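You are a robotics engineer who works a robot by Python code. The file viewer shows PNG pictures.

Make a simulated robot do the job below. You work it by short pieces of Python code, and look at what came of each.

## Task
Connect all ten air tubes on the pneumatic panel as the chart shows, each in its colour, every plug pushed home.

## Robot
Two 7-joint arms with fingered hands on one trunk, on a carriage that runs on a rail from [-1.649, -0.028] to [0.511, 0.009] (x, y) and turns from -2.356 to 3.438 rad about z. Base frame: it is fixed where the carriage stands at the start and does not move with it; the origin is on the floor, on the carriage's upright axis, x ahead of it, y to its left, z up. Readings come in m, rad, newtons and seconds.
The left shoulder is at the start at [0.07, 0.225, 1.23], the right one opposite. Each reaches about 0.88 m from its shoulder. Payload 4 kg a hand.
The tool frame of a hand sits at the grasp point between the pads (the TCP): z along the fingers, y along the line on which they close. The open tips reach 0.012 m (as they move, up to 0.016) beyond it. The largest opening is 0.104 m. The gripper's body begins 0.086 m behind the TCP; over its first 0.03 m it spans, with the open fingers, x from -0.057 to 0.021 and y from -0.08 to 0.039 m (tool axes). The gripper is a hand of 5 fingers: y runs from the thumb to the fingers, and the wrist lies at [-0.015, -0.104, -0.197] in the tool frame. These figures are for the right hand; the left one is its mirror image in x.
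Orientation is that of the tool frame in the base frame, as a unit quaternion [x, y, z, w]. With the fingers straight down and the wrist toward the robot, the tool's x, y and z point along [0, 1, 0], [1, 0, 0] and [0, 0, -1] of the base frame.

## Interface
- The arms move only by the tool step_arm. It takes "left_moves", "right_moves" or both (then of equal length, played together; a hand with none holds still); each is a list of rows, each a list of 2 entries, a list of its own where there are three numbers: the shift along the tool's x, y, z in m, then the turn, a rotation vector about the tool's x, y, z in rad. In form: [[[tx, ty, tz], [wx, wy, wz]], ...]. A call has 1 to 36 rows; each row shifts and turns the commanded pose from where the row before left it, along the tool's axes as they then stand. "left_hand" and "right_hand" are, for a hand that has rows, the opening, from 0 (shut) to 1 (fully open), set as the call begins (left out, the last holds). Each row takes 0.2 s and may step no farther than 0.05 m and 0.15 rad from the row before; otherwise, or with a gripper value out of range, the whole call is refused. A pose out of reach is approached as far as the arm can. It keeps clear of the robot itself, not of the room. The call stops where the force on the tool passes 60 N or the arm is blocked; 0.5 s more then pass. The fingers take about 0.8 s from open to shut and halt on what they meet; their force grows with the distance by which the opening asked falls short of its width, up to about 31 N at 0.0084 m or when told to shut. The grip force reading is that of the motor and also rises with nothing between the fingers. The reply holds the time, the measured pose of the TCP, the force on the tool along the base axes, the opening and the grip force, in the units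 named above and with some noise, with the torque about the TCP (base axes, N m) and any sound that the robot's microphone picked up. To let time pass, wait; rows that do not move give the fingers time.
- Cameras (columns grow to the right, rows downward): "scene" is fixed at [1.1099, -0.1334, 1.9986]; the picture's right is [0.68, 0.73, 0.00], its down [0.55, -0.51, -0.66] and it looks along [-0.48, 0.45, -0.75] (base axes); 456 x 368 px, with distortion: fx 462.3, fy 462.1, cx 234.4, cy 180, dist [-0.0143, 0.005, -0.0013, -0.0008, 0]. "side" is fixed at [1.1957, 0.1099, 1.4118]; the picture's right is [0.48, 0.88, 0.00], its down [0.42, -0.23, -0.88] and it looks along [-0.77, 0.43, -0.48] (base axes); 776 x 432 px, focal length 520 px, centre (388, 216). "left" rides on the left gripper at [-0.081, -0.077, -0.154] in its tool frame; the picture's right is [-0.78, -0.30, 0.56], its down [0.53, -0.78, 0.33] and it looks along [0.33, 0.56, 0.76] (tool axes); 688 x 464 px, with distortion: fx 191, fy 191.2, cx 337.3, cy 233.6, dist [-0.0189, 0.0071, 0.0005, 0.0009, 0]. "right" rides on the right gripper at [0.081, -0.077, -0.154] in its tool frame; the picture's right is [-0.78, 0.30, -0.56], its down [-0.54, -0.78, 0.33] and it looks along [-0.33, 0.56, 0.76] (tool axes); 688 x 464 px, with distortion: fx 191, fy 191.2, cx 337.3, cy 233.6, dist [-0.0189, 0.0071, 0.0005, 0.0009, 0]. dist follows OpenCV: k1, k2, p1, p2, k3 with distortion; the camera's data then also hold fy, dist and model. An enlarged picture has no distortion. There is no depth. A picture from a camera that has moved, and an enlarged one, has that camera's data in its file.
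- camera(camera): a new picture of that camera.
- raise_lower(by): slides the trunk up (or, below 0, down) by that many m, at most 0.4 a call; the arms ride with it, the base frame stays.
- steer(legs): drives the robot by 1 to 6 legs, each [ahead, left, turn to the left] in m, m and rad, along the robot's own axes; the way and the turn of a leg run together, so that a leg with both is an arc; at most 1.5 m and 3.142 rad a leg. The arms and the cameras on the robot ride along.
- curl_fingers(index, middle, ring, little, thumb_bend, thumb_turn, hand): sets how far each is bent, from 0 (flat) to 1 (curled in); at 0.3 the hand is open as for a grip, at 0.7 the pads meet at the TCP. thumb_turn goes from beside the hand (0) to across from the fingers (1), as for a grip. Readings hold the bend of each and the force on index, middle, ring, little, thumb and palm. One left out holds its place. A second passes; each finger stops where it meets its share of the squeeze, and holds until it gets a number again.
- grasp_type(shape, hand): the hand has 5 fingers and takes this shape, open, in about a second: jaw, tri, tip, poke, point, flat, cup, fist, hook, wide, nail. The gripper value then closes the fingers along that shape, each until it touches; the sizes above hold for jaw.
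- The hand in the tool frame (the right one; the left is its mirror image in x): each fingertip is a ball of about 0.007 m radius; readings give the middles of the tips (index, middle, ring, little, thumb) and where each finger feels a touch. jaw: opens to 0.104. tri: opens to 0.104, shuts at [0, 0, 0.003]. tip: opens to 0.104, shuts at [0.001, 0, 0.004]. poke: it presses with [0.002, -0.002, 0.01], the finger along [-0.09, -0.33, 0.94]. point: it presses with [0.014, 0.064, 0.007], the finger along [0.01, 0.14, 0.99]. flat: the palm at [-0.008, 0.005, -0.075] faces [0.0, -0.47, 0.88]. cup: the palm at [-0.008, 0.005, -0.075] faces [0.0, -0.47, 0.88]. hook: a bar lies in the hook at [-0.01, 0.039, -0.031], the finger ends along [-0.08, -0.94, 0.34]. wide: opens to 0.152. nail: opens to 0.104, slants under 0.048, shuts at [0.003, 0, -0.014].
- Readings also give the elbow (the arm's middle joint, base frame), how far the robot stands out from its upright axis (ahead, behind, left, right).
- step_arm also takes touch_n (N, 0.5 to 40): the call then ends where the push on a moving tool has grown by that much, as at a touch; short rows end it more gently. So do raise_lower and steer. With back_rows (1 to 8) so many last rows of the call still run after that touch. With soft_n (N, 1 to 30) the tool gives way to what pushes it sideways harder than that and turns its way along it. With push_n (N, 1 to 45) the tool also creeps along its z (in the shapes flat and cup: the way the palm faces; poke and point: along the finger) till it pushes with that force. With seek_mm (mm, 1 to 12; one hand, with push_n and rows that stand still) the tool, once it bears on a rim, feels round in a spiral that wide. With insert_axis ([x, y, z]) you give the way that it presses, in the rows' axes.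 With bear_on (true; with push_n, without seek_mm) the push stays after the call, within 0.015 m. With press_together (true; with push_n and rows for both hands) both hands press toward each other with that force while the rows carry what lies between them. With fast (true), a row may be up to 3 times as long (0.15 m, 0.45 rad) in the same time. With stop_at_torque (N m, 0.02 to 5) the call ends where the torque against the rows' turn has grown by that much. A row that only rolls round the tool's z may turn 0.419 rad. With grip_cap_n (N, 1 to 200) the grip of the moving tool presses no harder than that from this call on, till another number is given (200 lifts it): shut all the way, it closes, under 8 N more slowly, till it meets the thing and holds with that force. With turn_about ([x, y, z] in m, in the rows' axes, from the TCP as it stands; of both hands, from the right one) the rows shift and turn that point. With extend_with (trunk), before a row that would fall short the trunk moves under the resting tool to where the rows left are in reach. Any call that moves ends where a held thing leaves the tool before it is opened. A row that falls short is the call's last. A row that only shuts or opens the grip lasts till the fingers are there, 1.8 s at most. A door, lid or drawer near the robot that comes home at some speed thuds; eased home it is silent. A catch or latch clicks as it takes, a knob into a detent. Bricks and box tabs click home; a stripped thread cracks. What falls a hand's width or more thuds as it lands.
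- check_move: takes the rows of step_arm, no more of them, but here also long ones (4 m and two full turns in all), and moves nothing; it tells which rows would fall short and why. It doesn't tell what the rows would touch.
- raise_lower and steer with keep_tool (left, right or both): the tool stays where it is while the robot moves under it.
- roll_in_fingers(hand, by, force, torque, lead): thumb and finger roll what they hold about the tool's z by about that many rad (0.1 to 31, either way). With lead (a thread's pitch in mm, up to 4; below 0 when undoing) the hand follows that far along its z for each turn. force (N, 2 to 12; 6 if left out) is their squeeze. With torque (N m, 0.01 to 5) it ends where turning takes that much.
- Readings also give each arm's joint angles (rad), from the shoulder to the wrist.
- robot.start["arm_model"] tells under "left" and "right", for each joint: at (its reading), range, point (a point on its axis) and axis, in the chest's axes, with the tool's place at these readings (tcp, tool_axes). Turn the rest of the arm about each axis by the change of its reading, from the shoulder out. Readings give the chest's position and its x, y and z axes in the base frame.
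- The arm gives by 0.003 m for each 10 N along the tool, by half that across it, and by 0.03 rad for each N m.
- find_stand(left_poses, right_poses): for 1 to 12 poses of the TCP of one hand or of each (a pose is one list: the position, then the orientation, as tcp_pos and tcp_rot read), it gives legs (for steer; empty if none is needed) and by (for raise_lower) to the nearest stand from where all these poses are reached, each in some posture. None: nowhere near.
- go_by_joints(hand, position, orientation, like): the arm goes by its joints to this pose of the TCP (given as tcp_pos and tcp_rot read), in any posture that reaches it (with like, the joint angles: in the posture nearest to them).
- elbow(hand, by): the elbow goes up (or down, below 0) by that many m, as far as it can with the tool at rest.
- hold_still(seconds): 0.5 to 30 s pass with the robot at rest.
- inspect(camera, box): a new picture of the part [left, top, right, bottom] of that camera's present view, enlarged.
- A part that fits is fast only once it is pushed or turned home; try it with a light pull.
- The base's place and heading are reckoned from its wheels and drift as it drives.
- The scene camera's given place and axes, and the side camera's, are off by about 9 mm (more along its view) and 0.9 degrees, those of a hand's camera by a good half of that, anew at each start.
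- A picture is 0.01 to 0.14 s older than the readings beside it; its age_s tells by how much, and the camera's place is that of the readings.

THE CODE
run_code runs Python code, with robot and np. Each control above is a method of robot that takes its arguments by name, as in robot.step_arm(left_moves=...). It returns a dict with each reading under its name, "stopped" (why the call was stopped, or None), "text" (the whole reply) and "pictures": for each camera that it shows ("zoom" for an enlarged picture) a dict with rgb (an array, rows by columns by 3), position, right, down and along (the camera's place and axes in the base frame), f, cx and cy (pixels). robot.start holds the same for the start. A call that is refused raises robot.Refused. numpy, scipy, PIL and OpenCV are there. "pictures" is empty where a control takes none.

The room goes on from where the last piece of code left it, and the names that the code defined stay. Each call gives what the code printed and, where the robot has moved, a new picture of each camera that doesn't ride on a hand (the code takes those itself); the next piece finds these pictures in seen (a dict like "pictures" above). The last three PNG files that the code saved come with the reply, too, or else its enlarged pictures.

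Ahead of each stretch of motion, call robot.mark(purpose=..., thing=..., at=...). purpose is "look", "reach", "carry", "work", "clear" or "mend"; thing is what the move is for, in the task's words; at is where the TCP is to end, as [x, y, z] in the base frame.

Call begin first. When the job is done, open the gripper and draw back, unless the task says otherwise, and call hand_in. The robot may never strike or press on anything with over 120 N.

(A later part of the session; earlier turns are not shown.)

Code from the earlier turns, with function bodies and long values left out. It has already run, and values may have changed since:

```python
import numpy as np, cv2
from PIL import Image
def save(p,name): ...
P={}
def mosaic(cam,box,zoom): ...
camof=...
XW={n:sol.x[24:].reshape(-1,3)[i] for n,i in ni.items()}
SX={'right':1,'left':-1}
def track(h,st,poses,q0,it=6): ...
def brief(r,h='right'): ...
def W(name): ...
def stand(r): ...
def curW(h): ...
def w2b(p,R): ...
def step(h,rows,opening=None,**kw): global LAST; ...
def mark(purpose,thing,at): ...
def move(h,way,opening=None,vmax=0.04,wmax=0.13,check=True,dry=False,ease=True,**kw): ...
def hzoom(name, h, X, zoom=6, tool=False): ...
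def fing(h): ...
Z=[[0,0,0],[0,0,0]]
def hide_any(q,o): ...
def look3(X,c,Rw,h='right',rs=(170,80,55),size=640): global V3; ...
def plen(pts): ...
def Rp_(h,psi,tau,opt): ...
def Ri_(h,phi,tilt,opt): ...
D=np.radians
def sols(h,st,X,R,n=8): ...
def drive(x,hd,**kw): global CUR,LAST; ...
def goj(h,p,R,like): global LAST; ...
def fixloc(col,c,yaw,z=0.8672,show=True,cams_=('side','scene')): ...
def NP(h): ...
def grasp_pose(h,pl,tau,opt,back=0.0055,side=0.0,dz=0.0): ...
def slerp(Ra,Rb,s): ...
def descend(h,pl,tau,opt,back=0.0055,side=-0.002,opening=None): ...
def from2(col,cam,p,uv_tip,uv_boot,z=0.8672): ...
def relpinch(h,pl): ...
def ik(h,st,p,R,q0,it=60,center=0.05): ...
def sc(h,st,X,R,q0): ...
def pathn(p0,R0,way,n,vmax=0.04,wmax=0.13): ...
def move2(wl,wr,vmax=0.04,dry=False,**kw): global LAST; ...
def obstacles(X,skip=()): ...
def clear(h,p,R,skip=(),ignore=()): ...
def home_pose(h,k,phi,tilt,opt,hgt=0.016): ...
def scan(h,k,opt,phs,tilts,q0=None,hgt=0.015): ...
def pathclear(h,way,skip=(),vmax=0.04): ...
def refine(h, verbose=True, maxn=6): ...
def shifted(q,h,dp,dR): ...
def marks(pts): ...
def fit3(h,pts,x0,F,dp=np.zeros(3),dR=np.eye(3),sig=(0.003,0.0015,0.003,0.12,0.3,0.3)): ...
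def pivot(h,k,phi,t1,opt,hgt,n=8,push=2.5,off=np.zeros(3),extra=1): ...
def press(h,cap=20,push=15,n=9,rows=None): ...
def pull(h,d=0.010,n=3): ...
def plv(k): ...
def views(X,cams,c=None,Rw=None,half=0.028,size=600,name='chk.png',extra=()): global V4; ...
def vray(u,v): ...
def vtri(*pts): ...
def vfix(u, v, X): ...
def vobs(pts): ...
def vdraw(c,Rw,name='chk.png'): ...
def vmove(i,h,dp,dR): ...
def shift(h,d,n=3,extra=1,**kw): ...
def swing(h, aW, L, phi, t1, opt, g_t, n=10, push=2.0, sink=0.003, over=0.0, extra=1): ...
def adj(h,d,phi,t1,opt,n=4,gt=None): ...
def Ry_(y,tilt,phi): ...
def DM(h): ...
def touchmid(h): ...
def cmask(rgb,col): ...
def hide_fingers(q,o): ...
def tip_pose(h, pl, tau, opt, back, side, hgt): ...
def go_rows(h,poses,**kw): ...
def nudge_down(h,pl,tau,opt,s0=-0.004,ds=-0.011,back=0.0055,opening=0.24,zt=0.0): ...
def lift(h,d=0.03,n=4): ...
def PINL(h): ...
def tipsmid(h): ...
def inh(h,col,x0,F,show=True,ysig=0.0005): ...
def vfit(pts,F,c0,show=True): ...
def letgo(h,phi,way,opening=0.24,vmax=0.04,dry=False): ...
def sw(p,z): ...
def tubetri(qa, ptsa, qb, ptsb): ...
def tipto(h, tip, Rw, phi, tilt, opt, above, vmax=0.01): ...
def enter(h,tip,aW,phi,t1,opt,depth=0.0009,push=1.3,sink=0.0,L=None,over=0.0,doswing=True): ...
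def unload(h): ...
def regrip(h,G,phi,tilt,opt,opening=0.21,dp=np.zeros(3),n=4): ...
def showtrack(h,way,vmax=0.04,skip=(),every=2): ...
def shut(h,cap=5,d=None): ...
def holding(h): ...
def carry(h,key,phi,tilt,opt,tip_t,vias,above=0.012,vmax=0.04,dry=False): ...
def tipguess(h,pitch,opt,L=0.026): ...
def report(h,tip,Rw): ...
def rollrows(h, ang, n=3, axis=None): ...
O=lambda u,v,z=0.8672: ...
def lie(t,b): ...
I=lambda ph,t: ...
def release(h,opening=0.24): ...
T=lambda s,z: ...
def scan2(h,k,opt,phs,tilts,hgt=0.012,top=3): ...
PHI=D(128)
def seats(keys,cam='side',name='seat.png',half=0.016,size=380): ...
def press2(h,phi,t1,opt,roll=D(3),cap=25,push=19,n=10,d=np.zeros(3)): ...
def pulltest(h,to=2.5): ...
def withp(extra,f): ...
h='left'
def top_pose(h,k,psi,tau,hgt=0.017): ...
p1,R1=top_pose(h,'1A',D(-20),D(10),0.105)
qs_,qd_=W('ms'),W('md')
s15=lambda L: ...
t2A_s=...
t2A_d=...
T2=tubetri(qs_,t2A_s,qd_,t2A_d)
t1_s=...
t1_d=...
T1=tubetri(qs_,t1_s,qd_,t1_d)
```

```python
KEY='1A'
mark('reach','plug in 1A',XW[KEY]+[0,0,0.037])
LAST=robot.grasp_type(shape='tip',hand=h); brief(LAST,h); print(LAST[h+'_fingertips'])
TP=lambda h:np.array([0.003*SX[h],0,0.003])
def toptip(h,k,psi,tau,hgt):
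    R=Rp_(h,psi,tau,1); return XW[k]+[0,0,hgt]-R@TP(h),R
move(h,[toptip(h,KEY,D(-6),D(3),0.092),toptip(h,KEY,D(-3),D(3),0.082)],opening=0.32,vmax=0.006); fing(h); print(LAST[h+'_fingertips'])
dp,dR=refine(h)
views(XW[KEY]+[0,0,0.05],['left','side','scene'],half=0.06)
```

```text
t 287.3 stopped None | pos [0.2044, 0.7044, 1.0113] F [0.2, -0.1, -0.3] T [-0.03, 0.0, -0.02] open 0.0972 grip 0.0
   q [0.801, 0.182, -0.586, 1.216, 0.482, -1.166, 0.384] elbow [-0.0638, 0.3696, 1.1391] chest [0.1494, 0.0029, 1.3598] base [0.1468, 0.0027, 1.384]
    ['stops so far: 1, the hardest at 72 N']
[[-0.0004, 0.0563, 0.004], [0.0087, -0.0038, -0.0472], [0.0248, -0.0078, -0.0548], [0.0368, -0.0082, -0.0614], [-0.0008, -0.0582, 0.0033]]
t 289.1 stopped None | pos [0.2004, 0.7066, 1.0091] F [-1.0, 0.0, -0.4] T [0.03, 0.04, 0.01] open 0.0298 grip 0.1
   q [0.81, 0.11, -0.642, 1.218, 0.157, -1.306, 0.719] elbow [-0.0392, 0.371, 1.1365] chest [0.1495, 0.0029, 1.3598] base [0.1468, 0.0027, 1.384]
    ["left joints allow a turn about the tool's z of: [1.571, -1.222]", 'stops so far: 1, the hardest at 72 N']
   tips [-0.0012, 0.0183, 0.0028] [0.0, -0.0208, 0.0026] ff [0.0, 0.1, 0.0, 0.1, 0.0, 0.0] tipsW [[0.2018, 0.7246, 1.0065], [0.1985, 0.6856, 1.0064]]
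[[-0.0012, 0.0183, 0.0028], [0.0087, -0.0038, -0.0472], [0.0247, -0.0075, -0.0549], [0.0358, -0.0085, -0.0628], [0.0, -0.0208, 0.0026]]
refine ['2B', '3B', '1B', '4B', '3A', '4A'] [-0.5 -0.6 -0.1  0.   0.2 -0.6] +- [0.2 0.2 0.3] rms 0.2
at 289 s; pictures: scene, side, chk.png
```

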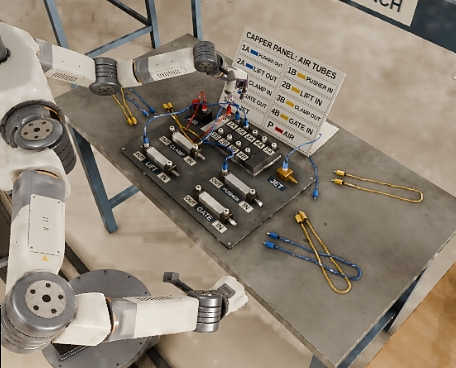

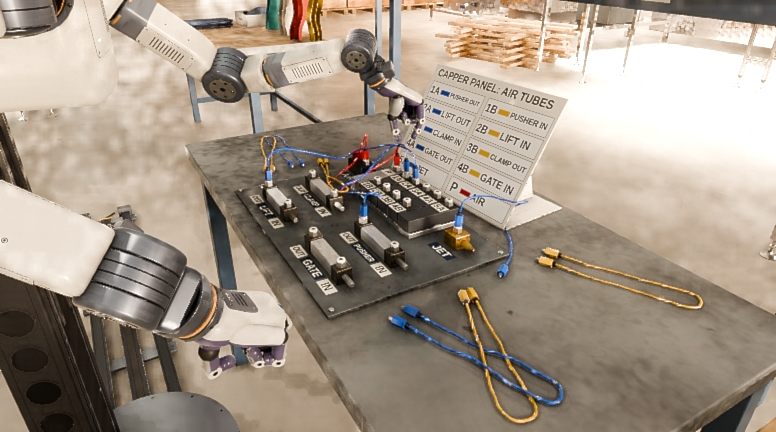

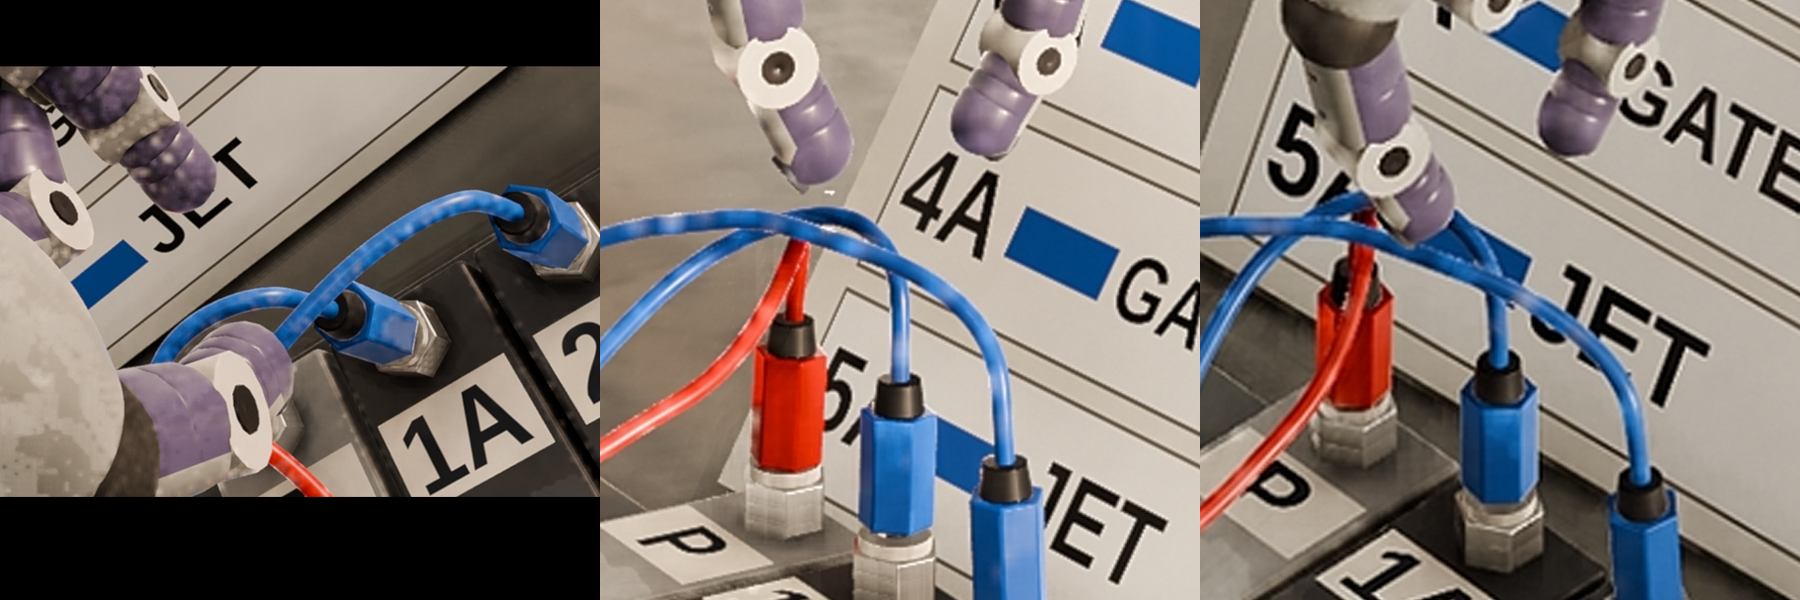

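```python
TP=lambda h:np.array([0.0006*SX[h],-0.0008,0.003])
p1,R1=toptip(h,KEY,D(-3),D(2),0.0205); p1=p1-dp
move(h,[(p1+[0,-0.001,0.04],R1),(p1,R1)],vmax=0.016); fing(h)
if LAST['stopped'] is None and np.linalg.norm(LAST[h+'_wrist_force'])<3:
    mark('work','plug in 1A',p1-[0,0,0.002])
    step(h,[Z],opening=0,grip_cap_n=22); fing(h)
    if holding(h): print(press(h,22,17,n=7))
seats(['1A'],size=500)
views(XW[KEY]+[0,0,0.02],['left','side','scene'],half=0.04)
```

```text
t 290.7 stopped None | pos [0.2015, 0.709, 0.9467] F [-1.2, 0.8, 2.5] T [-0.04, -0.01, 0.02] open 0.0338 grip 0.0
   q [0.778, 0.089, -0.691, 1.07, 0.124, -1.154, 0.752] elbow [-0.0298, 0.3628, 1.1295] chest [0.1487, 0.0019, 1.3605] base [0.1468, 0.0027, 1.384]
    ["left joints allow a turn about the tool's z of: [1.396, -1.047]", 'stops so far: 1, the hardest at 72 N']
   tips [0.0001, 0.0244, 0.0046] [-0.0003, -0.0241, 0.0027] ff [0.1, 0.0, 0.0, 0.0, 0.1, 0.0] tipsW [[0.202, 0.7331, 0.9421], [0.1996, 0.6847, 0.944]]
t 292.5 stopped None | pos [0.202, 0.7089, 0.9454] F [0.2, -0.1, 1.3] T [0.08, 0.0, 0.01] open 0.0044 grip 21.7
   q [0.778, 0.087, -0.691, 1.07, 0.124, -1.154, 0.754] elbow [-0.0313, 0.3581, 1.127] chest [0.1487, 0.0022, 1.3605] base [0.1468, 0.0027, 1.384]
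    ['left_touch: [[-0.0009, 0.004, 0.0048], -, -, -, [0.0004, -0.0086, 0.0037]]', "left joints allow a turn about the tool's z of: [1.396, -1.047]", 'stops so far: 1, the hardest at 72 N']
   tips [-0.0003, 0.0079, 0.004] [-0.0006, -0.0145, 0.0027] ff [22.8, 0.1, 0.1, 0.0, 22.3, 0.1] tipsW [[0.2019, 0.7165, 0.9414], [0.2009, 0.6941, 0.9427]]
t 294.1 stopped None | pos [0.2025, 0.71, 0.9437] F [-3.1, -1.0, 16.9] T [-0.06, -0.02, -0.02] open 0.0039 grip 22.4
   q [0.778, 0.082, -0.691, 1.047, 0.117, -1.129, 0.756] elbow [-0.0312, 0.3636, 1.1297] chest [0.1468, -0.0015, 1.3604] base [0.1468, 0.0027, 1.386]
    ['left_touch: [[-0.0013, 0.0033, 0.0035], -, -, -, [-0.0002, -0.0097, 0.0025]]', "left joints allow a turn about the tool's z of: [1.396, -0.873]", 'stops so far: 1, the hardest at 72 N']
   tips [-0.001, 0.0082, 0.0044] [-0.0006, -0.0145, 0.0027] ff [23.6, 0.0, 0.0, 0.1, 24.8, 0.1] tipsW [[0.2032, 0.7179, 0.9394], [0.2015, 0.6952, 0.941]]
moved [ 0.5  1.1 -1.7]
False
at 294 s; pictures: scene, side, seat.png, chk.png
```

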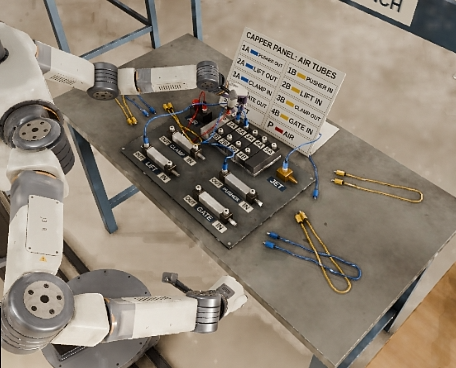

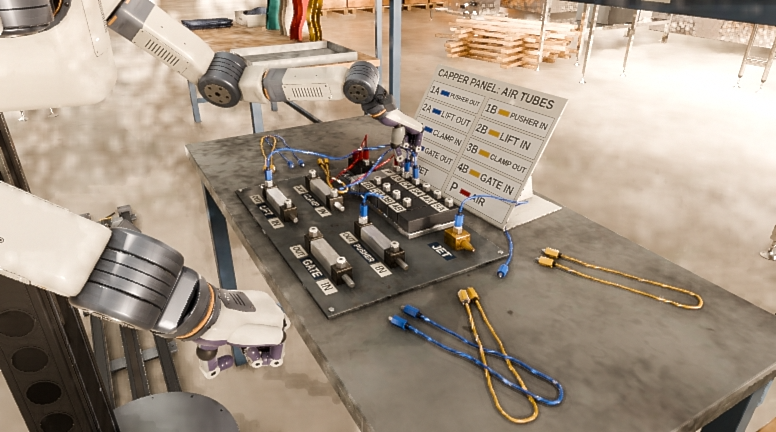

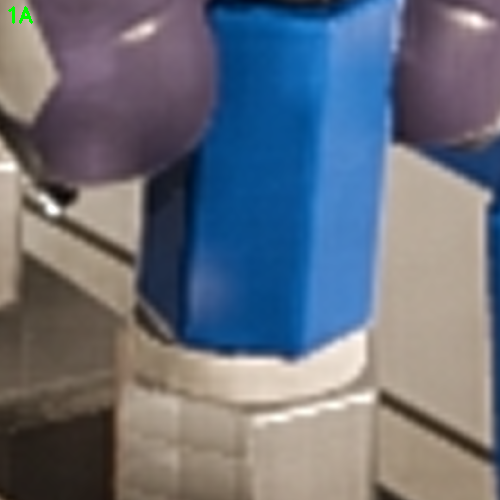

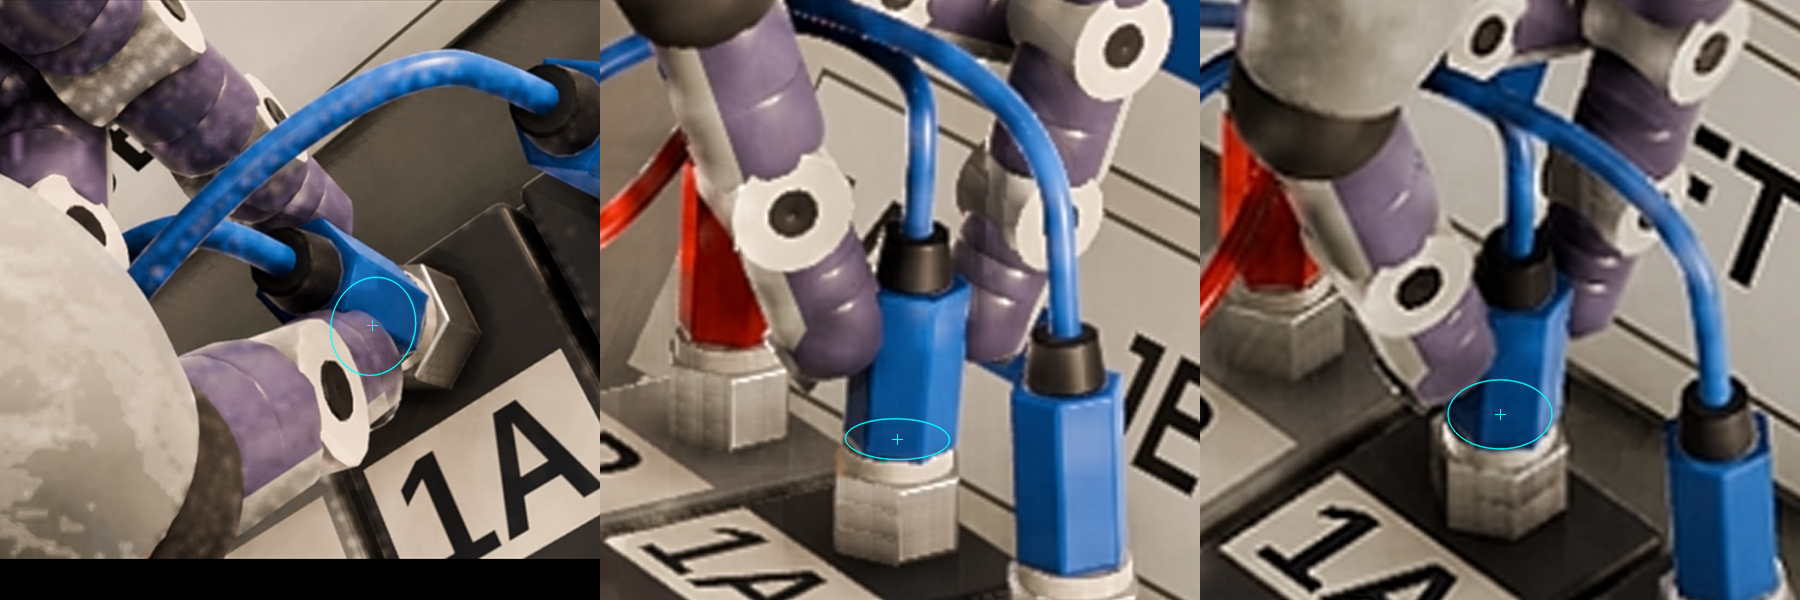

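```python
f0=LAST[h+'_wrist_force'][2]; pull(h,0.0065,2); f1=LAST[h+'_wrist_force'][2]
k=(f0-f1)/0.0065; print(k)
if f1>-1.8: pull(h,min(0.006,(f1+3)/max(k,1500)),1)
seats(['1A'],size=400)
```

```text
t 295.0 stopped None | pos [0.2022, 0.71, 0.9442] F [-1.7, 0.0, 7.8] T [-0.01, 0.04, 0.02] open 0.0038 grip 22.0
   q [0.777, 0.084, -0.688, 1.058, 0.119, -1.14, 0.752] elbow [-0.0315, 0.3606, 1.1285] chest [0.1469, 0.0008, 1.3601] base [0.1468, 0.0027, 1.384]
    ['left_touch: [[-0.0012, 0.0039, 0.0044], -, -, -, [-0.0004, -0.0094, 0.0031]]', "left joints allow a turn about the tool's z of: [1.396, -0.873]", 'stops so far: 1, the hardest at 72 N']
moved [-0.3 -0.   0.5]
1399.9999999999998
t 295.7 stopped None | pos [0.2026, 0.7083, 0.9454] F [-0.2, 0.8, -0.9] T [0.05, 0.0, -0.01] open 0.0033 grip 21.9
   q [0.777, 0.086, -0.688, 1.066, 0.12, -1.152, 0.752] elbow [-0.0315, 0.3606, 1.1285] chest [0.1476, 0.0023, 1.3609] base [0.1468, 0.0027, 1.384]
    ['left_touch: [[-0.0014, 0.0041, 0.0049], -, -, -, [-0.0007, -0.0083, 0.003]]', "left joints allow a turn about the tool's z of: [1.396, -0.873]", 'stops so far: 1, the hardest at 72 N']
moved [ 0.4 -1.7  1.2]
at 296 s; pictures: scene, side, seat.png
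```

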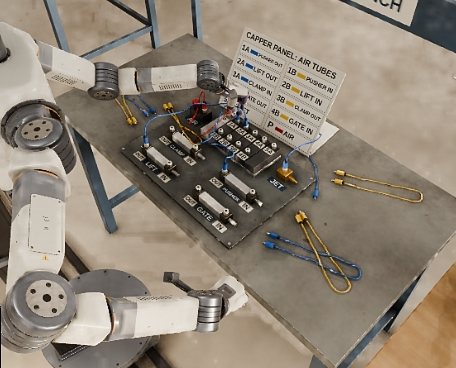

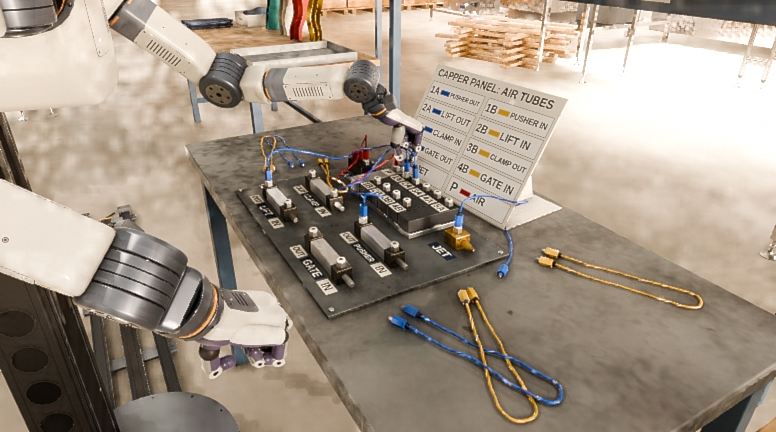

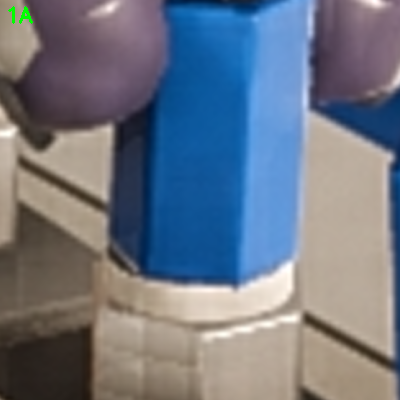

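```python
p0,R0=curW(h)
for psi in (-35,-50,-65):
    pa,Ra=toptip(h,'LIFT_OUT',D(psi),D(2),0.085); pb,Rb=toptip(h,'LIFT_OUT',D(psi),D(2),0.0205)
    way=[(p0+[0,0,0.065],R0),(np.array([0.165,0.60,1.035]),slerp(R0,Ra,0.3)),(np.array([0.095,0.45,1.025]),slerp(R0,Ra,0.9)),(pa,Ra),(pb,Rb)]
    print(psi); showtrack(h,way,every=3); move(h,way,dry=True)
```

```text
-35
0 [0.202 0.708 0.963] (0.0124, 'i_tip', 'p1A') [ 0.8   0.11 -0.72  1.11  0.15 -1.2   0.77] 0.0 0.51 [-0.04  0.37  1.14]
3 [0.192 0.679 1.026] (0.0751, 'i_tip', 'p1A') [ 0.83  0.24 -0.79  1.39  0.3  -1.37  0.78] 0.0 0.64 [-0.08  0.38  1.15]
6 [0.151 0.566 1.035] (0.1272, 'r_pip', 'pAIR') [ 0.68  0.51 -0.86  1.9   0.42 -1.46  0.83] 0.0 0.55 [-0.17  0.34  1.13]
9 [0.105 0.47  1.028] (0.0899, 't_ip', 'pLIFT_OUT') [ 0.55  0.8  -0.9   2.24  0.51 -1.34  0.81] 0.0 0.27 [-0.26  0.29  1.16]
12 [0.075 0.406 0.978] (0.0358, 'i_tip', 'pLIFT_OUT') [ 0.36  0.96 -0.97  2.34  0.38 -1.14  0.82] 0.0 0.17 [-0.31  0.24  1.17]
14 [0.075 0.406 0.937] (-0.0025, 'i_tip', 'pLIFT_OUT') [ 0.3   0.93 -1.    2.25  0.29 -1.04  0.81] 0.0 0.27 [-0.31  0.23  1.16]
15 rows; check: every row is in reach
left fingertips at the last pose, as now bent (base frame): [[0.082, 0.413, 0.934], [0.066, 0.412, 0.997], [0.051, 0.419, 1.004], [0.04, 0.425, 1.008], [0.068, 0.396, 0.936]]
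-50
0 [0.202 0.708 0.963] (0.0124, 'i_tip', 'p1A') [ 0.8   0.11 -0.72  1.11  0.15 -1.2   0.77] 0.0 0.51 [-0.04  0.37  1.14]
3 [0.192 0.679 1.026] (0.0751, 'i_tip', 'p1A') [ 0.83  0.25 -0.79  1.39  0.32 -1.35  0.75] 0.0 0.65 [-0.08  0.38  1.15]
6 [0.151 0.566 1.035] (0.1277, 'r_pip', 'pAIR') [ 0.69  0.54 -0.85  1.9   0.5  -1.39  0.72] 0.0 0.61 [-0.18  0.34  1.14]
9 [0.104 0.47  1.028] (0.0908, 't_ip', 'pLIFT_OUT') [ 0.57  0.85 -0.89  2.2   0.68 -1.21  0.57] 0.0 0.31 [-0.28  0.29  1.17]
12 [0.075 0.406 0.978] (0.0358, 'i_tip', 'pLIFT_OUT') [ 0.39  1.01 -0.96  2.29  0.61 -0.98  0.49] 0.0 0.22 [-0.32  0.25  1.19]
14 [0.075 0.406 0.937] (-0.0025, 'i_tip', 'pLIFT_OUT') [ 0.34  0.98 -0.99  2.2   0.54 -0.89  0.47] 0.0 0.31 [-0.31  0.24  1.17]
15 rows; check: every row is in reach
left fingertips at the last pose, as now bent (base frame): [[0.083, 0.412, 0.934], [0.068, 0.415, 0.997], [0.055, 0.426, 1.003], [0.046, 0.434, 1.008], [0.066, 0.399, 0.935]]
-65
0 [0.202 0.708 0.963] (0.0123, 'i_tip', 'p1A') [ 0.8   0.11 -0.72  1.11  0.15 -1.2   0.77] 0.0 0.51 [-0.04  0.37  1.14]
3 [0.192 0.679 1.025] (0.0751, 'i_tip', 'p1A') [ 0.83  0.25 -0.79  1.39  0.34 -1.34  0.72] 0.0 0.66 [-0.08  0.38  1.15]
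6 [0.153 0.571 1.035] (0.1277, 'r_pip', 'pAIR') [ 0.71  0.55 -0.85  1.87  0.56 -1.34  0.62] 0.0 0.64 [-0.19  0.34  1.14]
9 [0.116 0.494 1.03 ] (0.1039, 't_ip', 'pLIFT_OUT') [ 0.64  0.81 -0.9   2.1   0.81 -1.16  0.39] 0.0 0.42 [-0.26  0.31  1.17]
12 [0.076 0.407 1.005] (0.0627, 'i_tip', 'pLIFT_OUT') [ 0.51  1.05 -0.96  2.27  0.93 -0.95  0.15] 0.0 0.24 [-0.32  0.26  1.21]
15 [0.076 0.406 0.937] (-0.0025, 'i_tip', 'pLIFT_OUT') [ 0.41  1.   -1.02  2.13  0.84 -0.81  0.07] 0.0 0.38 [-0.32  0.25  1.18]
16 rows; check: every row is in reach
left fingertips at the last pose, as now bent (base frame): [[0.084, 0.41, 0.933], [0.07, 0.417, 0.997], [0.06, 0.43, 1.003], [0.054, 0.441, 1.008], [0.064, 0.401, 0.935]]
at 296 s; pictures: scene, side
```

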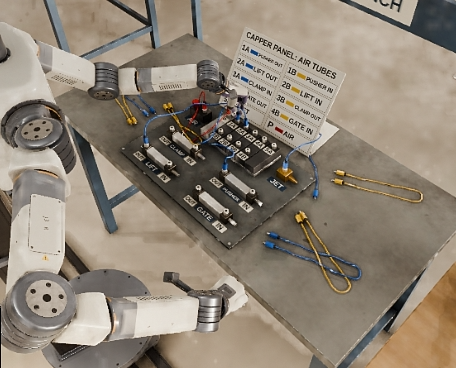

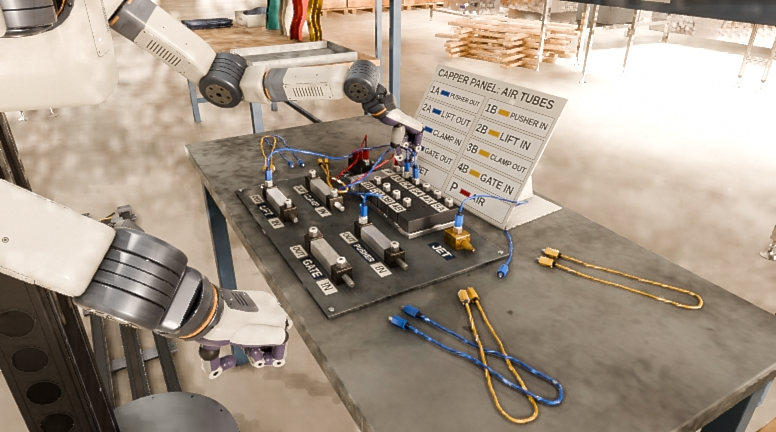

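```python
psi=-50; KEY='LIFT_OUT'
pa,Ra=toptip(h,KEY,D(psi),D(2),0.085); pb,Rb=toptip(h,KEY,D(psi),D(2),0.0205)
mark('clear','plug in 1A',p0+[0,0,0.065])
step(h,[Z,Z],opening=0.32)
mark('reach','plug in LIFT OUT',pb)
p0,R0=curW(h)
move(h,[(p0+[0,0,0.035],R0),(p0+[0,-0.002,0.07],R0),(np.array([0.165,0.60,1.035]),slerp(R0,Ra,0.3)),(np.array([0.095,0.45,1.025]),slerp(R0,Ra,0.9)),(pa,Ra),(pb+[0,0,0.03],Rb)]); fing(h)
dp,dR=refine(h)
views(XW[KEY]+[0,0,0.035],['left','side','scene'],half=0.045)
```

```text
t 297.5 stopped None | pos [0.2022, 0.7089, 0.9454] F [-0.6, 0.0, 1.6] T [0.05, 0.0, 0.0] open 0.033 grip 0.0
   q [0.777, 0.086, -0.688, 1.066, 0.12, -1.15, 0.752] elbow [-0.0315, 0.3606, 1.1285] chest [0.1474, 0.0019, 1.3591] base [0.1468, 0.0027, 1.384]
    ["left joints allow a turn about the tool's z of: [1.396, -0.873]", 'stops so far: 1, the hardest at 72 N']
t 300.8 stopped None | pos [0.0744, 0.407, 0.9692] F [-0.1, -0.1, -0.2] T [0.01, 0.0, -0.01] open 0.0328 grip 0.0
   q [0.098, 0.841, -0.609, 2.265, 0.641, -1.091, 0.232] elbow [-0.2934, 0.1962, 1.1283] chest [0.1472, 0.0019, 1.3592] base [0.1468, 0.0026, 1.384]
    ["left joints allow a turn about the tool's z of: [3.84, -1.745]", 'stops so far: 1, the hardest at 72 N']
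   tips [-0.0001, 0.0235, 0.0036] [-0.0007, -0.0251, 0.0031] ff [0.0, 0.0, 0.0, 0.1, 0.0, 0.1] tipsW [[0.092, 0.4215, 0.9656], [0.055, 0.3899, 0.9661]]
refine ['LIFT_IN', 'CLAMP_IN', 'GATE_OUT', '1B', '2B', '3B'] [ 0.1  0.1 -0.5 -1.2  0.2  0.3] +- [0.3 0.3 0.5] rms 0.21
at 301 s; pictures: scene, side, chk.png
```

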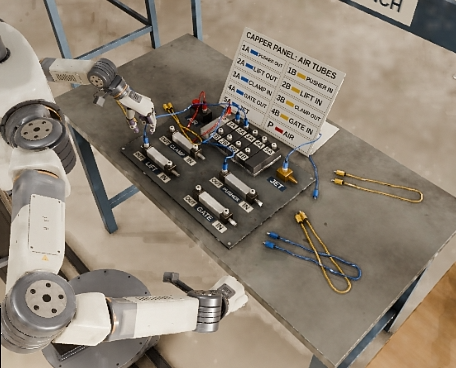

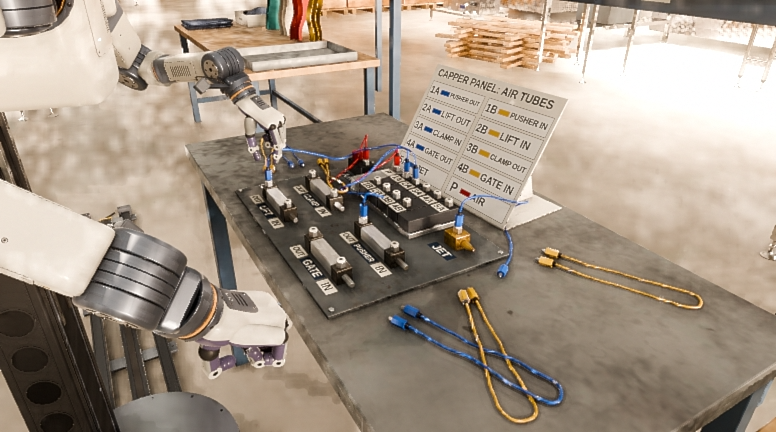

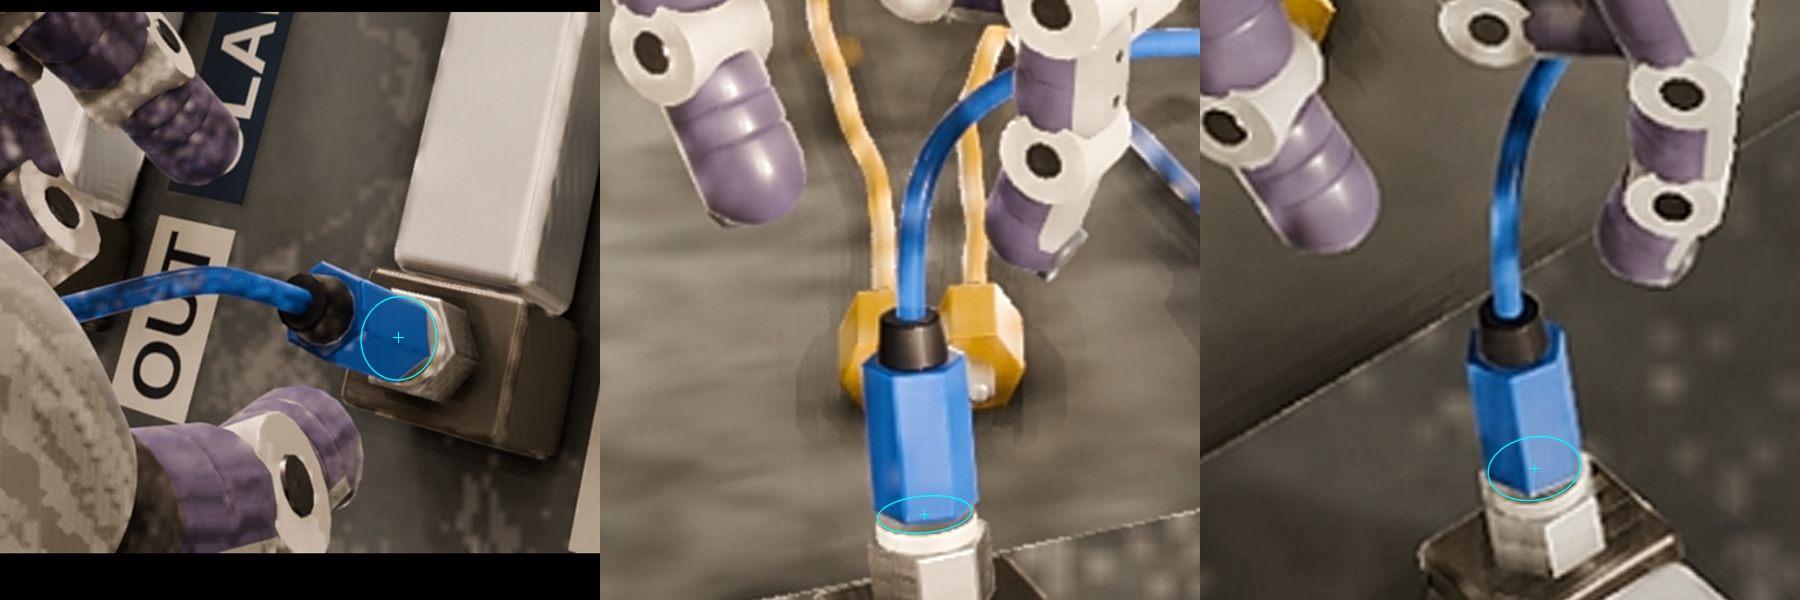

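```python
def repress(h,p1,R1,push=17):
    move(h,[(p1,R1)],vmax=0.014); fing(h)
    assert LAST['stopped'] is None and np.linalg.norm(LAST[h+'_wrist_force'])<3.5
    mark('work','plug in '+KEY,p1-[0,0,0.002])
    step(h,[Z],opening=0,grip_cap_n=22); fing(h)
    assert holding(h)
    print(press(h,22,push,n=7))
repress(h,pb+[-0.0005,0.0006,0.0005],Rb)
seats([KEY],size=400)
```

```text
t 302.3 stopped None | pos [0.0765, 0.4083, 0.9388] F [-0.2, 0.5, 1.6] T [0.0, -0.02, -0.03] open 0.0328 grip 0.0
   q [0.063, 0.81, -0.639, 2.201, 0.572, -1.03, 0.216] elbow [-0.286, 0.1883, 1.1191] chest [0.1474, 0.0023, 1.3592] base [0.1468, 0.0027, 1.384]
    ["left joints allow a turn about the tool's z of: [3.84, -1.92]", 'stops so far: 1, the hardest at 72 N']
   tips [-0.0001, 0.0235, 0.0036] [-0.0007, -0.0251, 0.0031] ff [0.0, 0.0, 0.1, 0.1, 0.0, 0.0] tipsW [[0.0939, 0.4229, 0.9352], [0.0572, 0.3911, 0.9357]]
t 304.1 stopped None | pos [0.0766, 0.4079, 0.9386] F [-0.1, 0.1, 1.5] T [0.02, -0.01, 0.04] open 0.0052 grip 21.7
   q [0.063, 0.81, -0.639, 2.201, 0.571, -1.03, 0.218] elbow [-0.286, 0.1883, 1.1191] chest [0.1476, 0.0022, 1.3592] base [0.1468, 0.0027, 1.384]
    ['left_touch: [[-0.0008, 0.0051, 0.0043], -, -, -, [0.0012, -0.0079, 0.0027]]', "left joints allow a turn about the tool's z of: [3.84, -1.92]", 'stops so far: 1, the hardest at 72 N']
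   tips [-0.0012, 0.0092, 0.0037] [-0.0003, -0.0126, 0.0032] ff [20.9, 0.0, 0.1, 0.1, 21.6, 0.0] tipsW [[0.0838, 0.4125, 0.935], [0.0666, 0.3991, 0.9354]]
t 305.7 stopped None | pos [0.0784, 0.407, 0.9331] F [-2.9, -1.1, 17.2] T [-0.05, 0.06, 0.05] open 0.0051 grip 22.1
   q [0.058, 0.805, -0.641, 2.189, 0.564, -1.014, 0.211] elbow [-0.287, 0.185, 1.1211] chest [0.148, -0.0, 1.361] base [0.1468, 0.0027, 1.384]
    ['left_touch: [[-0.0012, 0.0047, 0.0035], -, -, -, [0.0047, -0.0076, 0.0036]]', "left joints allow a turn about the tool's z of: [4.189, -1.92]", 'stops so far: 1, the hardest at 72 N']
   tips [-0.0017, 0.0084, 0.0043] [0.0048, -0.0122, 0.003] ff [22.5, 0.0, 0.1, 0.0, 26.2, 0.0] tipsW [[0.0853, 0.4107, 0.9289], [0.0654, 0.4024, 0.9299]]
moved [ 1.8 -0.9 -5.5]
False
at 306 s; pictures: scene, side, seat.png
```

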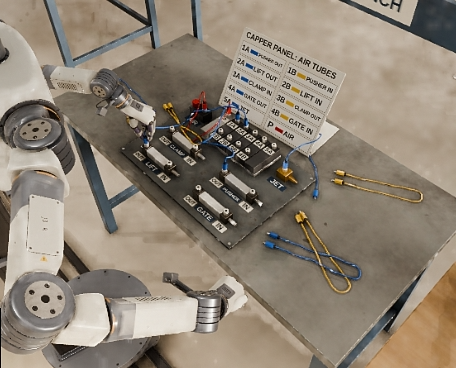

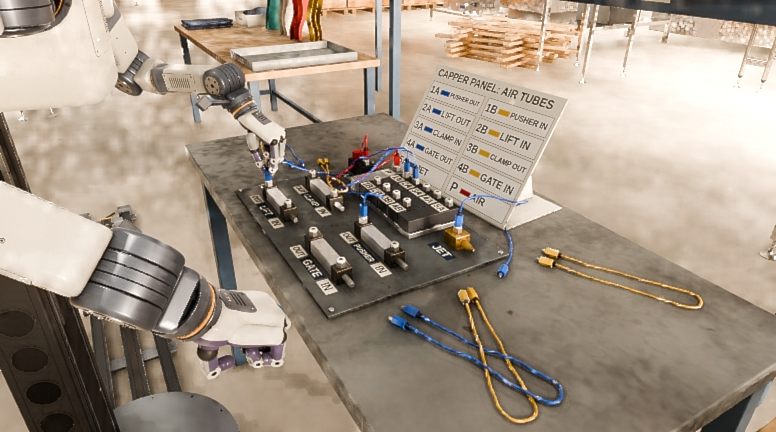

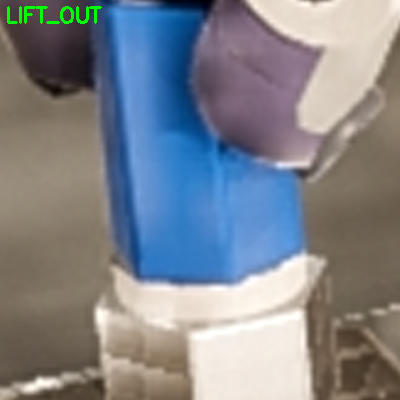

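```python
f0=LAST[h+'_wrist_force'][2]; pull(h,0.007,2); f1=LAST[h+'_wrist_force'][2]
k=(f0-f1)/0.007; print(k)
if f1>-0.5: pull(h,min(0.007,(f1+1.3)/max(k,1300)),1)
seats([KEY],size=400)
q0=LAST[h+'_joint angles']
for psi in (-195,-170,-140):
  for tau in (0,10):
    ps=[(np.array([-0.072,0.60,0.855]),Rp_(h,D(x),D(tau),1)) for x in np.linspace(-50,psi,8)]
    tr=track(h,stand(LAST),[w2b(*x) for x in ps],q0,it=20); q,e,m,pts=tr[-1]; print(psi,tau,q.round(2),round(e,3),round(m,2),pts[3].round(2))
print('2B after 3B'); withp(['3B','CLAMP_OUT','LIFT_IN'],lambda:scan2('left','2B',1,[25,35,45,55],[62,72],top=3))
print('3A after 3B'); withp(['3B','2B','CLAMP_OUT','CLAMP_IN','LIFT_IN'],lambda:scan2('left','3A',1,[145,155,165],[62,68],top=3))
print('1B right'); withp(['3B','2B','CLAMP_OUT','CLAMP_IN','LIFT_IN'],lambda:scan2('right','1B',1,[20,35,50,60,68],[62,70],top=3))
```

```text
t 306.6 stopped None | pos [0.0779, 0.407, 0.9362] F [-1.8, 0.4, 4.2] T [-0.03, -0.01, 0.05] open 0.0047 grip 21.9
   q [0.061, 0.805, -0.642, 2.194, 0.565, -1.025, 0.216] elbow [-0.2871, 0.1899, 1.1188] chest [0.1478, 0.0006, 1.3609] base [0.1468, 0.0027, 1.384]
    ['left_touch: [[-0.0012, 0.0055, 0.004], -, -, -, [0.0039, -0.0084, 0.0028]]', "left joints allow a turn about the tool's z of: [4.014, -1.92]", 'stops so far: 1, the hardest at 72 N']
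moved [-0.5 -0.   3.1]
1857.142857142857
t 307.5 stopped None | pos [0.0775, 0.4071, 0.9367] F [0.6, -1.6, 0.4] T [-0.06, -0.04, 0.05] open 0.0049 grip 22.3
   q [0.061, 0.806, -0.641, 2.196, 0.571, -1.025, 0.215] elbow [-0.29, 0.1829, 1.1164] chest [0.1483, 0.001, 1.3609] base [0.1468, 0.0027, 1.384]
    ['left_touch: [[-0.0014, 0.0056, 0.0043], -, -, -, [0.0039, -0.008, 0.0034]]', "left joints allow a turn about the tool's z of: [3.84, -1.92]", 'stops so far: 1, the hardest at 72 N']
moved [-0.4  0.1  0.5]
-195 0 [ 1.04  0.4  -1.42  0.56  1.4  -1.75 -3.  ] 0.023 0.0 [-0.12  0.41  1.2 ]
-195 10 [ 1.1   0.24 -1.73  0.36  1.56 -1.7  -3.  ] 0.003 0.0 [-0.07  0.41  1.21]
-170 0 [ 1.    0.33 -1.05  0.34  1.28 -1.78 -2.84] 0.012 0.16 [-0.1   0.4   1.19]
-170 10 [ 1.08  0.15 -1.12  0.03  1.16 -1.76 -2.86] 0.017 0.0 [-0.04  0.42  1.21]
-140 0 [ 0.98  0.37 -0.94  0.27  1.46 -1.66 -2.49] 0.0 0.24 [-0.12  0.4   1.19]
-140 10 [ 1.06  0.25 -0.93  0.08  1.3  -1.72 -2.46] 0.018 0.04 [-0.07  0.42  1.21]
2B after 3B
2B 25 62 [(8.8, 'cam', 'pAIR'), (9.3, 'cam', 'knob'), (10.2, 'cam', 'airblock')]
2B 25 72 [(-12.5, 'cam', 'airblock'), (2.3, 'wrist', 'pAIR'), (8.3, 'cam', 'knob')]
2B 35 62 [(16.4, 't_ip', 'p1B'), (19.1, 'i_dip', 'manifold'), (25.6, 'i_dip', 'p3B')]
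2B 35 72 [(14.7, 't_ip', 'p1B'), (14.8, 'cam', 'panel'), (16.2, 'wrist', 'pAIR')]
2B 45 62 [(11.5, 't_ip', 'p1B'), (18.5, 'cam', 'pCLAMP_OUT'), (19.1, 'i_dip', 'manifold')]
2B 45 72 [(9.7, 't_ip', 'p1B'), (13.0, 'cam', 'CLAMP'), (14.8, 'cam', 'panel')]
2B 55 62 [(-9.7, 'cam', 'pCLAMP_OUT'), (7.7, 't_ip', 'p1B'), (14.7, 'cam', 'CLAMP')]
2B 55 72 [(-14.1, 'cam', 'CLAMP'), (-6.9, 'cam', 'pCLAMP_OUT'), (5.9, 't_ip', 'p1B')]
3A after 3B
3A 145 62 [(10.0, 't_meta', 'p3B'), (13.9, 'i_mid', 'p4A'), (15.2, 'cam', 'PUSHER')]
3A 145 68 [(-2.2, 'cam', 'PUSHER'), (9.0, 't_meta', 'p3B'), (11.6, 'i_pip', 'p4A')]
3A 155 62 [(15.1, 't_mcp', 'p3B'), (17.4, 'cam', 'manifold'), (17.4, 'i_mid', 'p4A')]
3A 155 68 [(8.4, 'cam', 'manifold'), (9.7, 'cam', 'PUSHER'), (14.1, 't_mcp', 'p3B')]
3A 165 62 [(17.9, 't_ip', 'p3B'), (19.3, 'i_tip', 'manifold'), (21.7, 'i_mid', 'p4A')]
3A 165 68 [(12.3, 'cam', 'manifold'), (17.7, 't_ip', 'p3B'), (19.5, 'i_pip', 'p4A')]
1B right
1B 20 62 [(-5.6, 'cam', 'pCLAMP_OUT'), (16.0, 'cam', 'CLAMP'), (19.1, 'i_dip', 'manifold')]
1B 20 70 [(-6.5, 'cam', 'pCLAMP_OUT'), (-6.3, 'cam', 'CLAMP'), (18.1, 'i_dip', 'manifold')]
1B 35 62 [(19.1, 'i_dip', 'manifold'), (23.8, 't_tip', 'p2B'), (32.4, 'cam', 'CLAMP')]
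1B 35 70 [(18.1, 'i_dip', 'manifold'), (19.3, 'cam', 'CLAMP'), (20.7, 'cam', 'panel')]
1B 50 62 [(16.2, 't_ip', 'p2B'), (19.1, 'i_dip', 'manifold'), (20.5, 'cam', 'LIFT')]
1B 50 70 [(4.5, 'cam', 'LIFT'), (10.1, 'flange', 'pCLAMP_IN'), (14.9, 'wrist', 'pLIFT_IN')]
1B 60 62 [(3.2, 'cam', 'pLIFT_IN'), (9.6, 't_ip', 'p2B'), (15.1, 't_base', 'pCLAMP_IN')]
1B 60 70 [(-0.2, 'cam', 'LIFT'), (4.3, 'cam', 'pLIFT_IN'), (5.5, 't_base', 'pCLAMP_IN')]
1B 68 62 [(2.2, 'cam', 'pLIFT_IN'), (4.1, 't_ip', 'p2B'), (13.0, 't_base', 'pCLAMP_IN')]
1B 68 70 [(-0.5, 'cam', 'LIFT'), (1.6, 't_base', 'pCLAMP_IN'), (4.1, 'cam', 'pLIFT_IN')]
at 307 s; pictures: scene, side, seat.png
```

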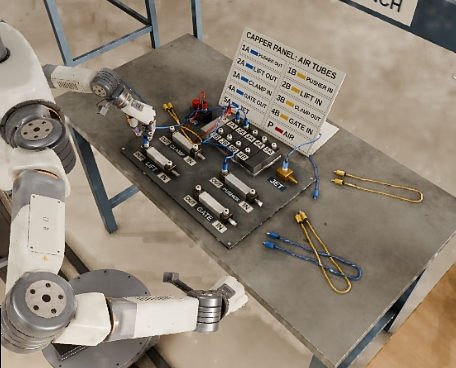

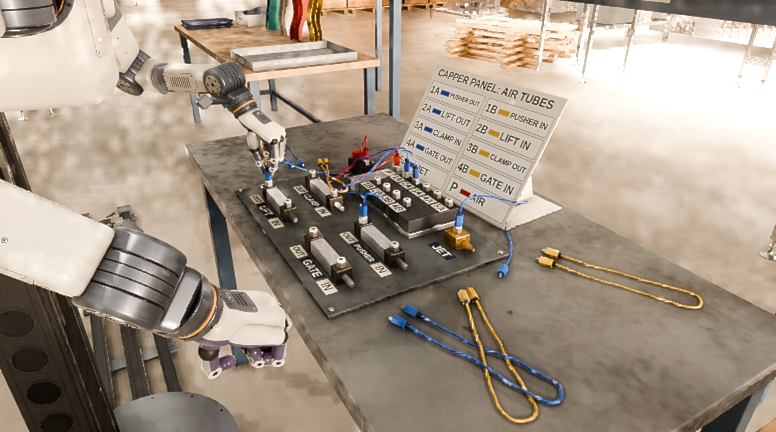

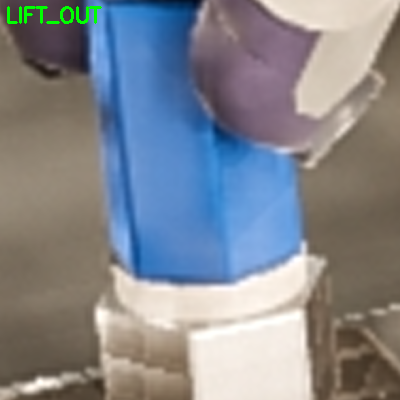

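```python
yA_s=s15([(645,445),(672,495),(700,545),(722,598),(755,660),(795,705),(835,745),(875,760),(910,745)])
yA_d=[(580,390),(586,420),(585,460),(588,492),(605,520),(640,545),(680,552),(703,538),(703,518)]
print(tubetri(qs_,yA_s,qd_,yA_d).round(4))
yB_s=s15([(612,450),(650,500),(690,555),(735,603),(790,625),(845,660),(890,693),(915,725)])
yB_d=[(547,390),(570,425),(590,457),(630,474),(670,497),(700,517),(705,535)]
print(tubetri(qs_,yB_s,qd_,yB_d).round(4))
r_s=s15([(922,285),(900,320),(885,400),(855,480),(815,545),(780,615),(748,670)])
r_d=[(820,207),(800,255),(775,320),(740,380),(690,420),(640,462),(580,507)]
print(tubetri(qs_,r_s,qd_,r_d).round(4))
b_s=s15([(925,745),(990,746),(1060,755),(1130,780),(1180,815),(1195,850),(1170,873),(1135,890)])
b_d=[(700,555),(760,562),(820,562),(870,566),(912,578),(880,566),(840,560),(815,572),(806,610)]
print(tubetri(qs_,b_s,qd_,b_d).round(4))
views(np.array([0.055,0.58,0.885]),['side','scene'],half=0.05,size=700)
```

```text
[[-0.0534  0.6051  0.8646  0.    ]
 [-0.159   0.683   0.7248  0.    ]
 [-0.0837  0.6459  0.7652  0.    ]
 [-0.0004  0.5992  0.8177  0.    ]
 [ 0.1035  0.543   0.8894  0.0005]
 [ 0.144   0.5312  0.9009  0.    ]
 [ 0.213   0.4993  0.95    0.    ]
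 [ 0.1894  0.5335  0.9028  0.    ]
 [ 0.1895  0.5503  0.8997  0.    ]]
[[-0.0751  0.6022  0.85    0.    ]
 [-0.0018  0.5712  0.8871  0.    ]
 [ 0.0698  0.541   0.9227  0.0003]
 [ 0.0962  0.5412  0.915   0.    ]
 [ 0.1001  0.5629  0.8927  0.0001]
 [ 0.134   0.5635  0.8971  0.    ]
 [ 0.1647  0.5611  0.9025  0.    ]
 [ 0.1979  0.5471  0.9183  0.    ]]
[[0.052  0.6756 0.9716 0.    ]
 [0.0397 0.6727 0.9484 0.0001]
 [0.0513 0.6538 0.9252 0.    ]
 [0.0609 0.6287 0.904  0.0001]
 [0.0714 0.5988 0.8943 0.0001]
 [0.0884 0.567  0.8879 0.0002]
 [0.0996 0.5412 0.882  0.0001]]
[[0.187  0.5592 0.8921 0.0001]
 [0.205  0.5765 0.8932 0.    ]
 [0.2327 0.5881 0.9008 0.0001]
 [0.2725 0.5881 0.9164 0.0001]
 [0.3093 0.58   0.9309 0.    ]
 [0.34   0.5595 0.95   0.    ]
 [0.3514 0.5376 0.9624 0.    ]
 [0.3467 0.5254 0.9588 0.    ]]
at 307 s; pictures: chk.png
```

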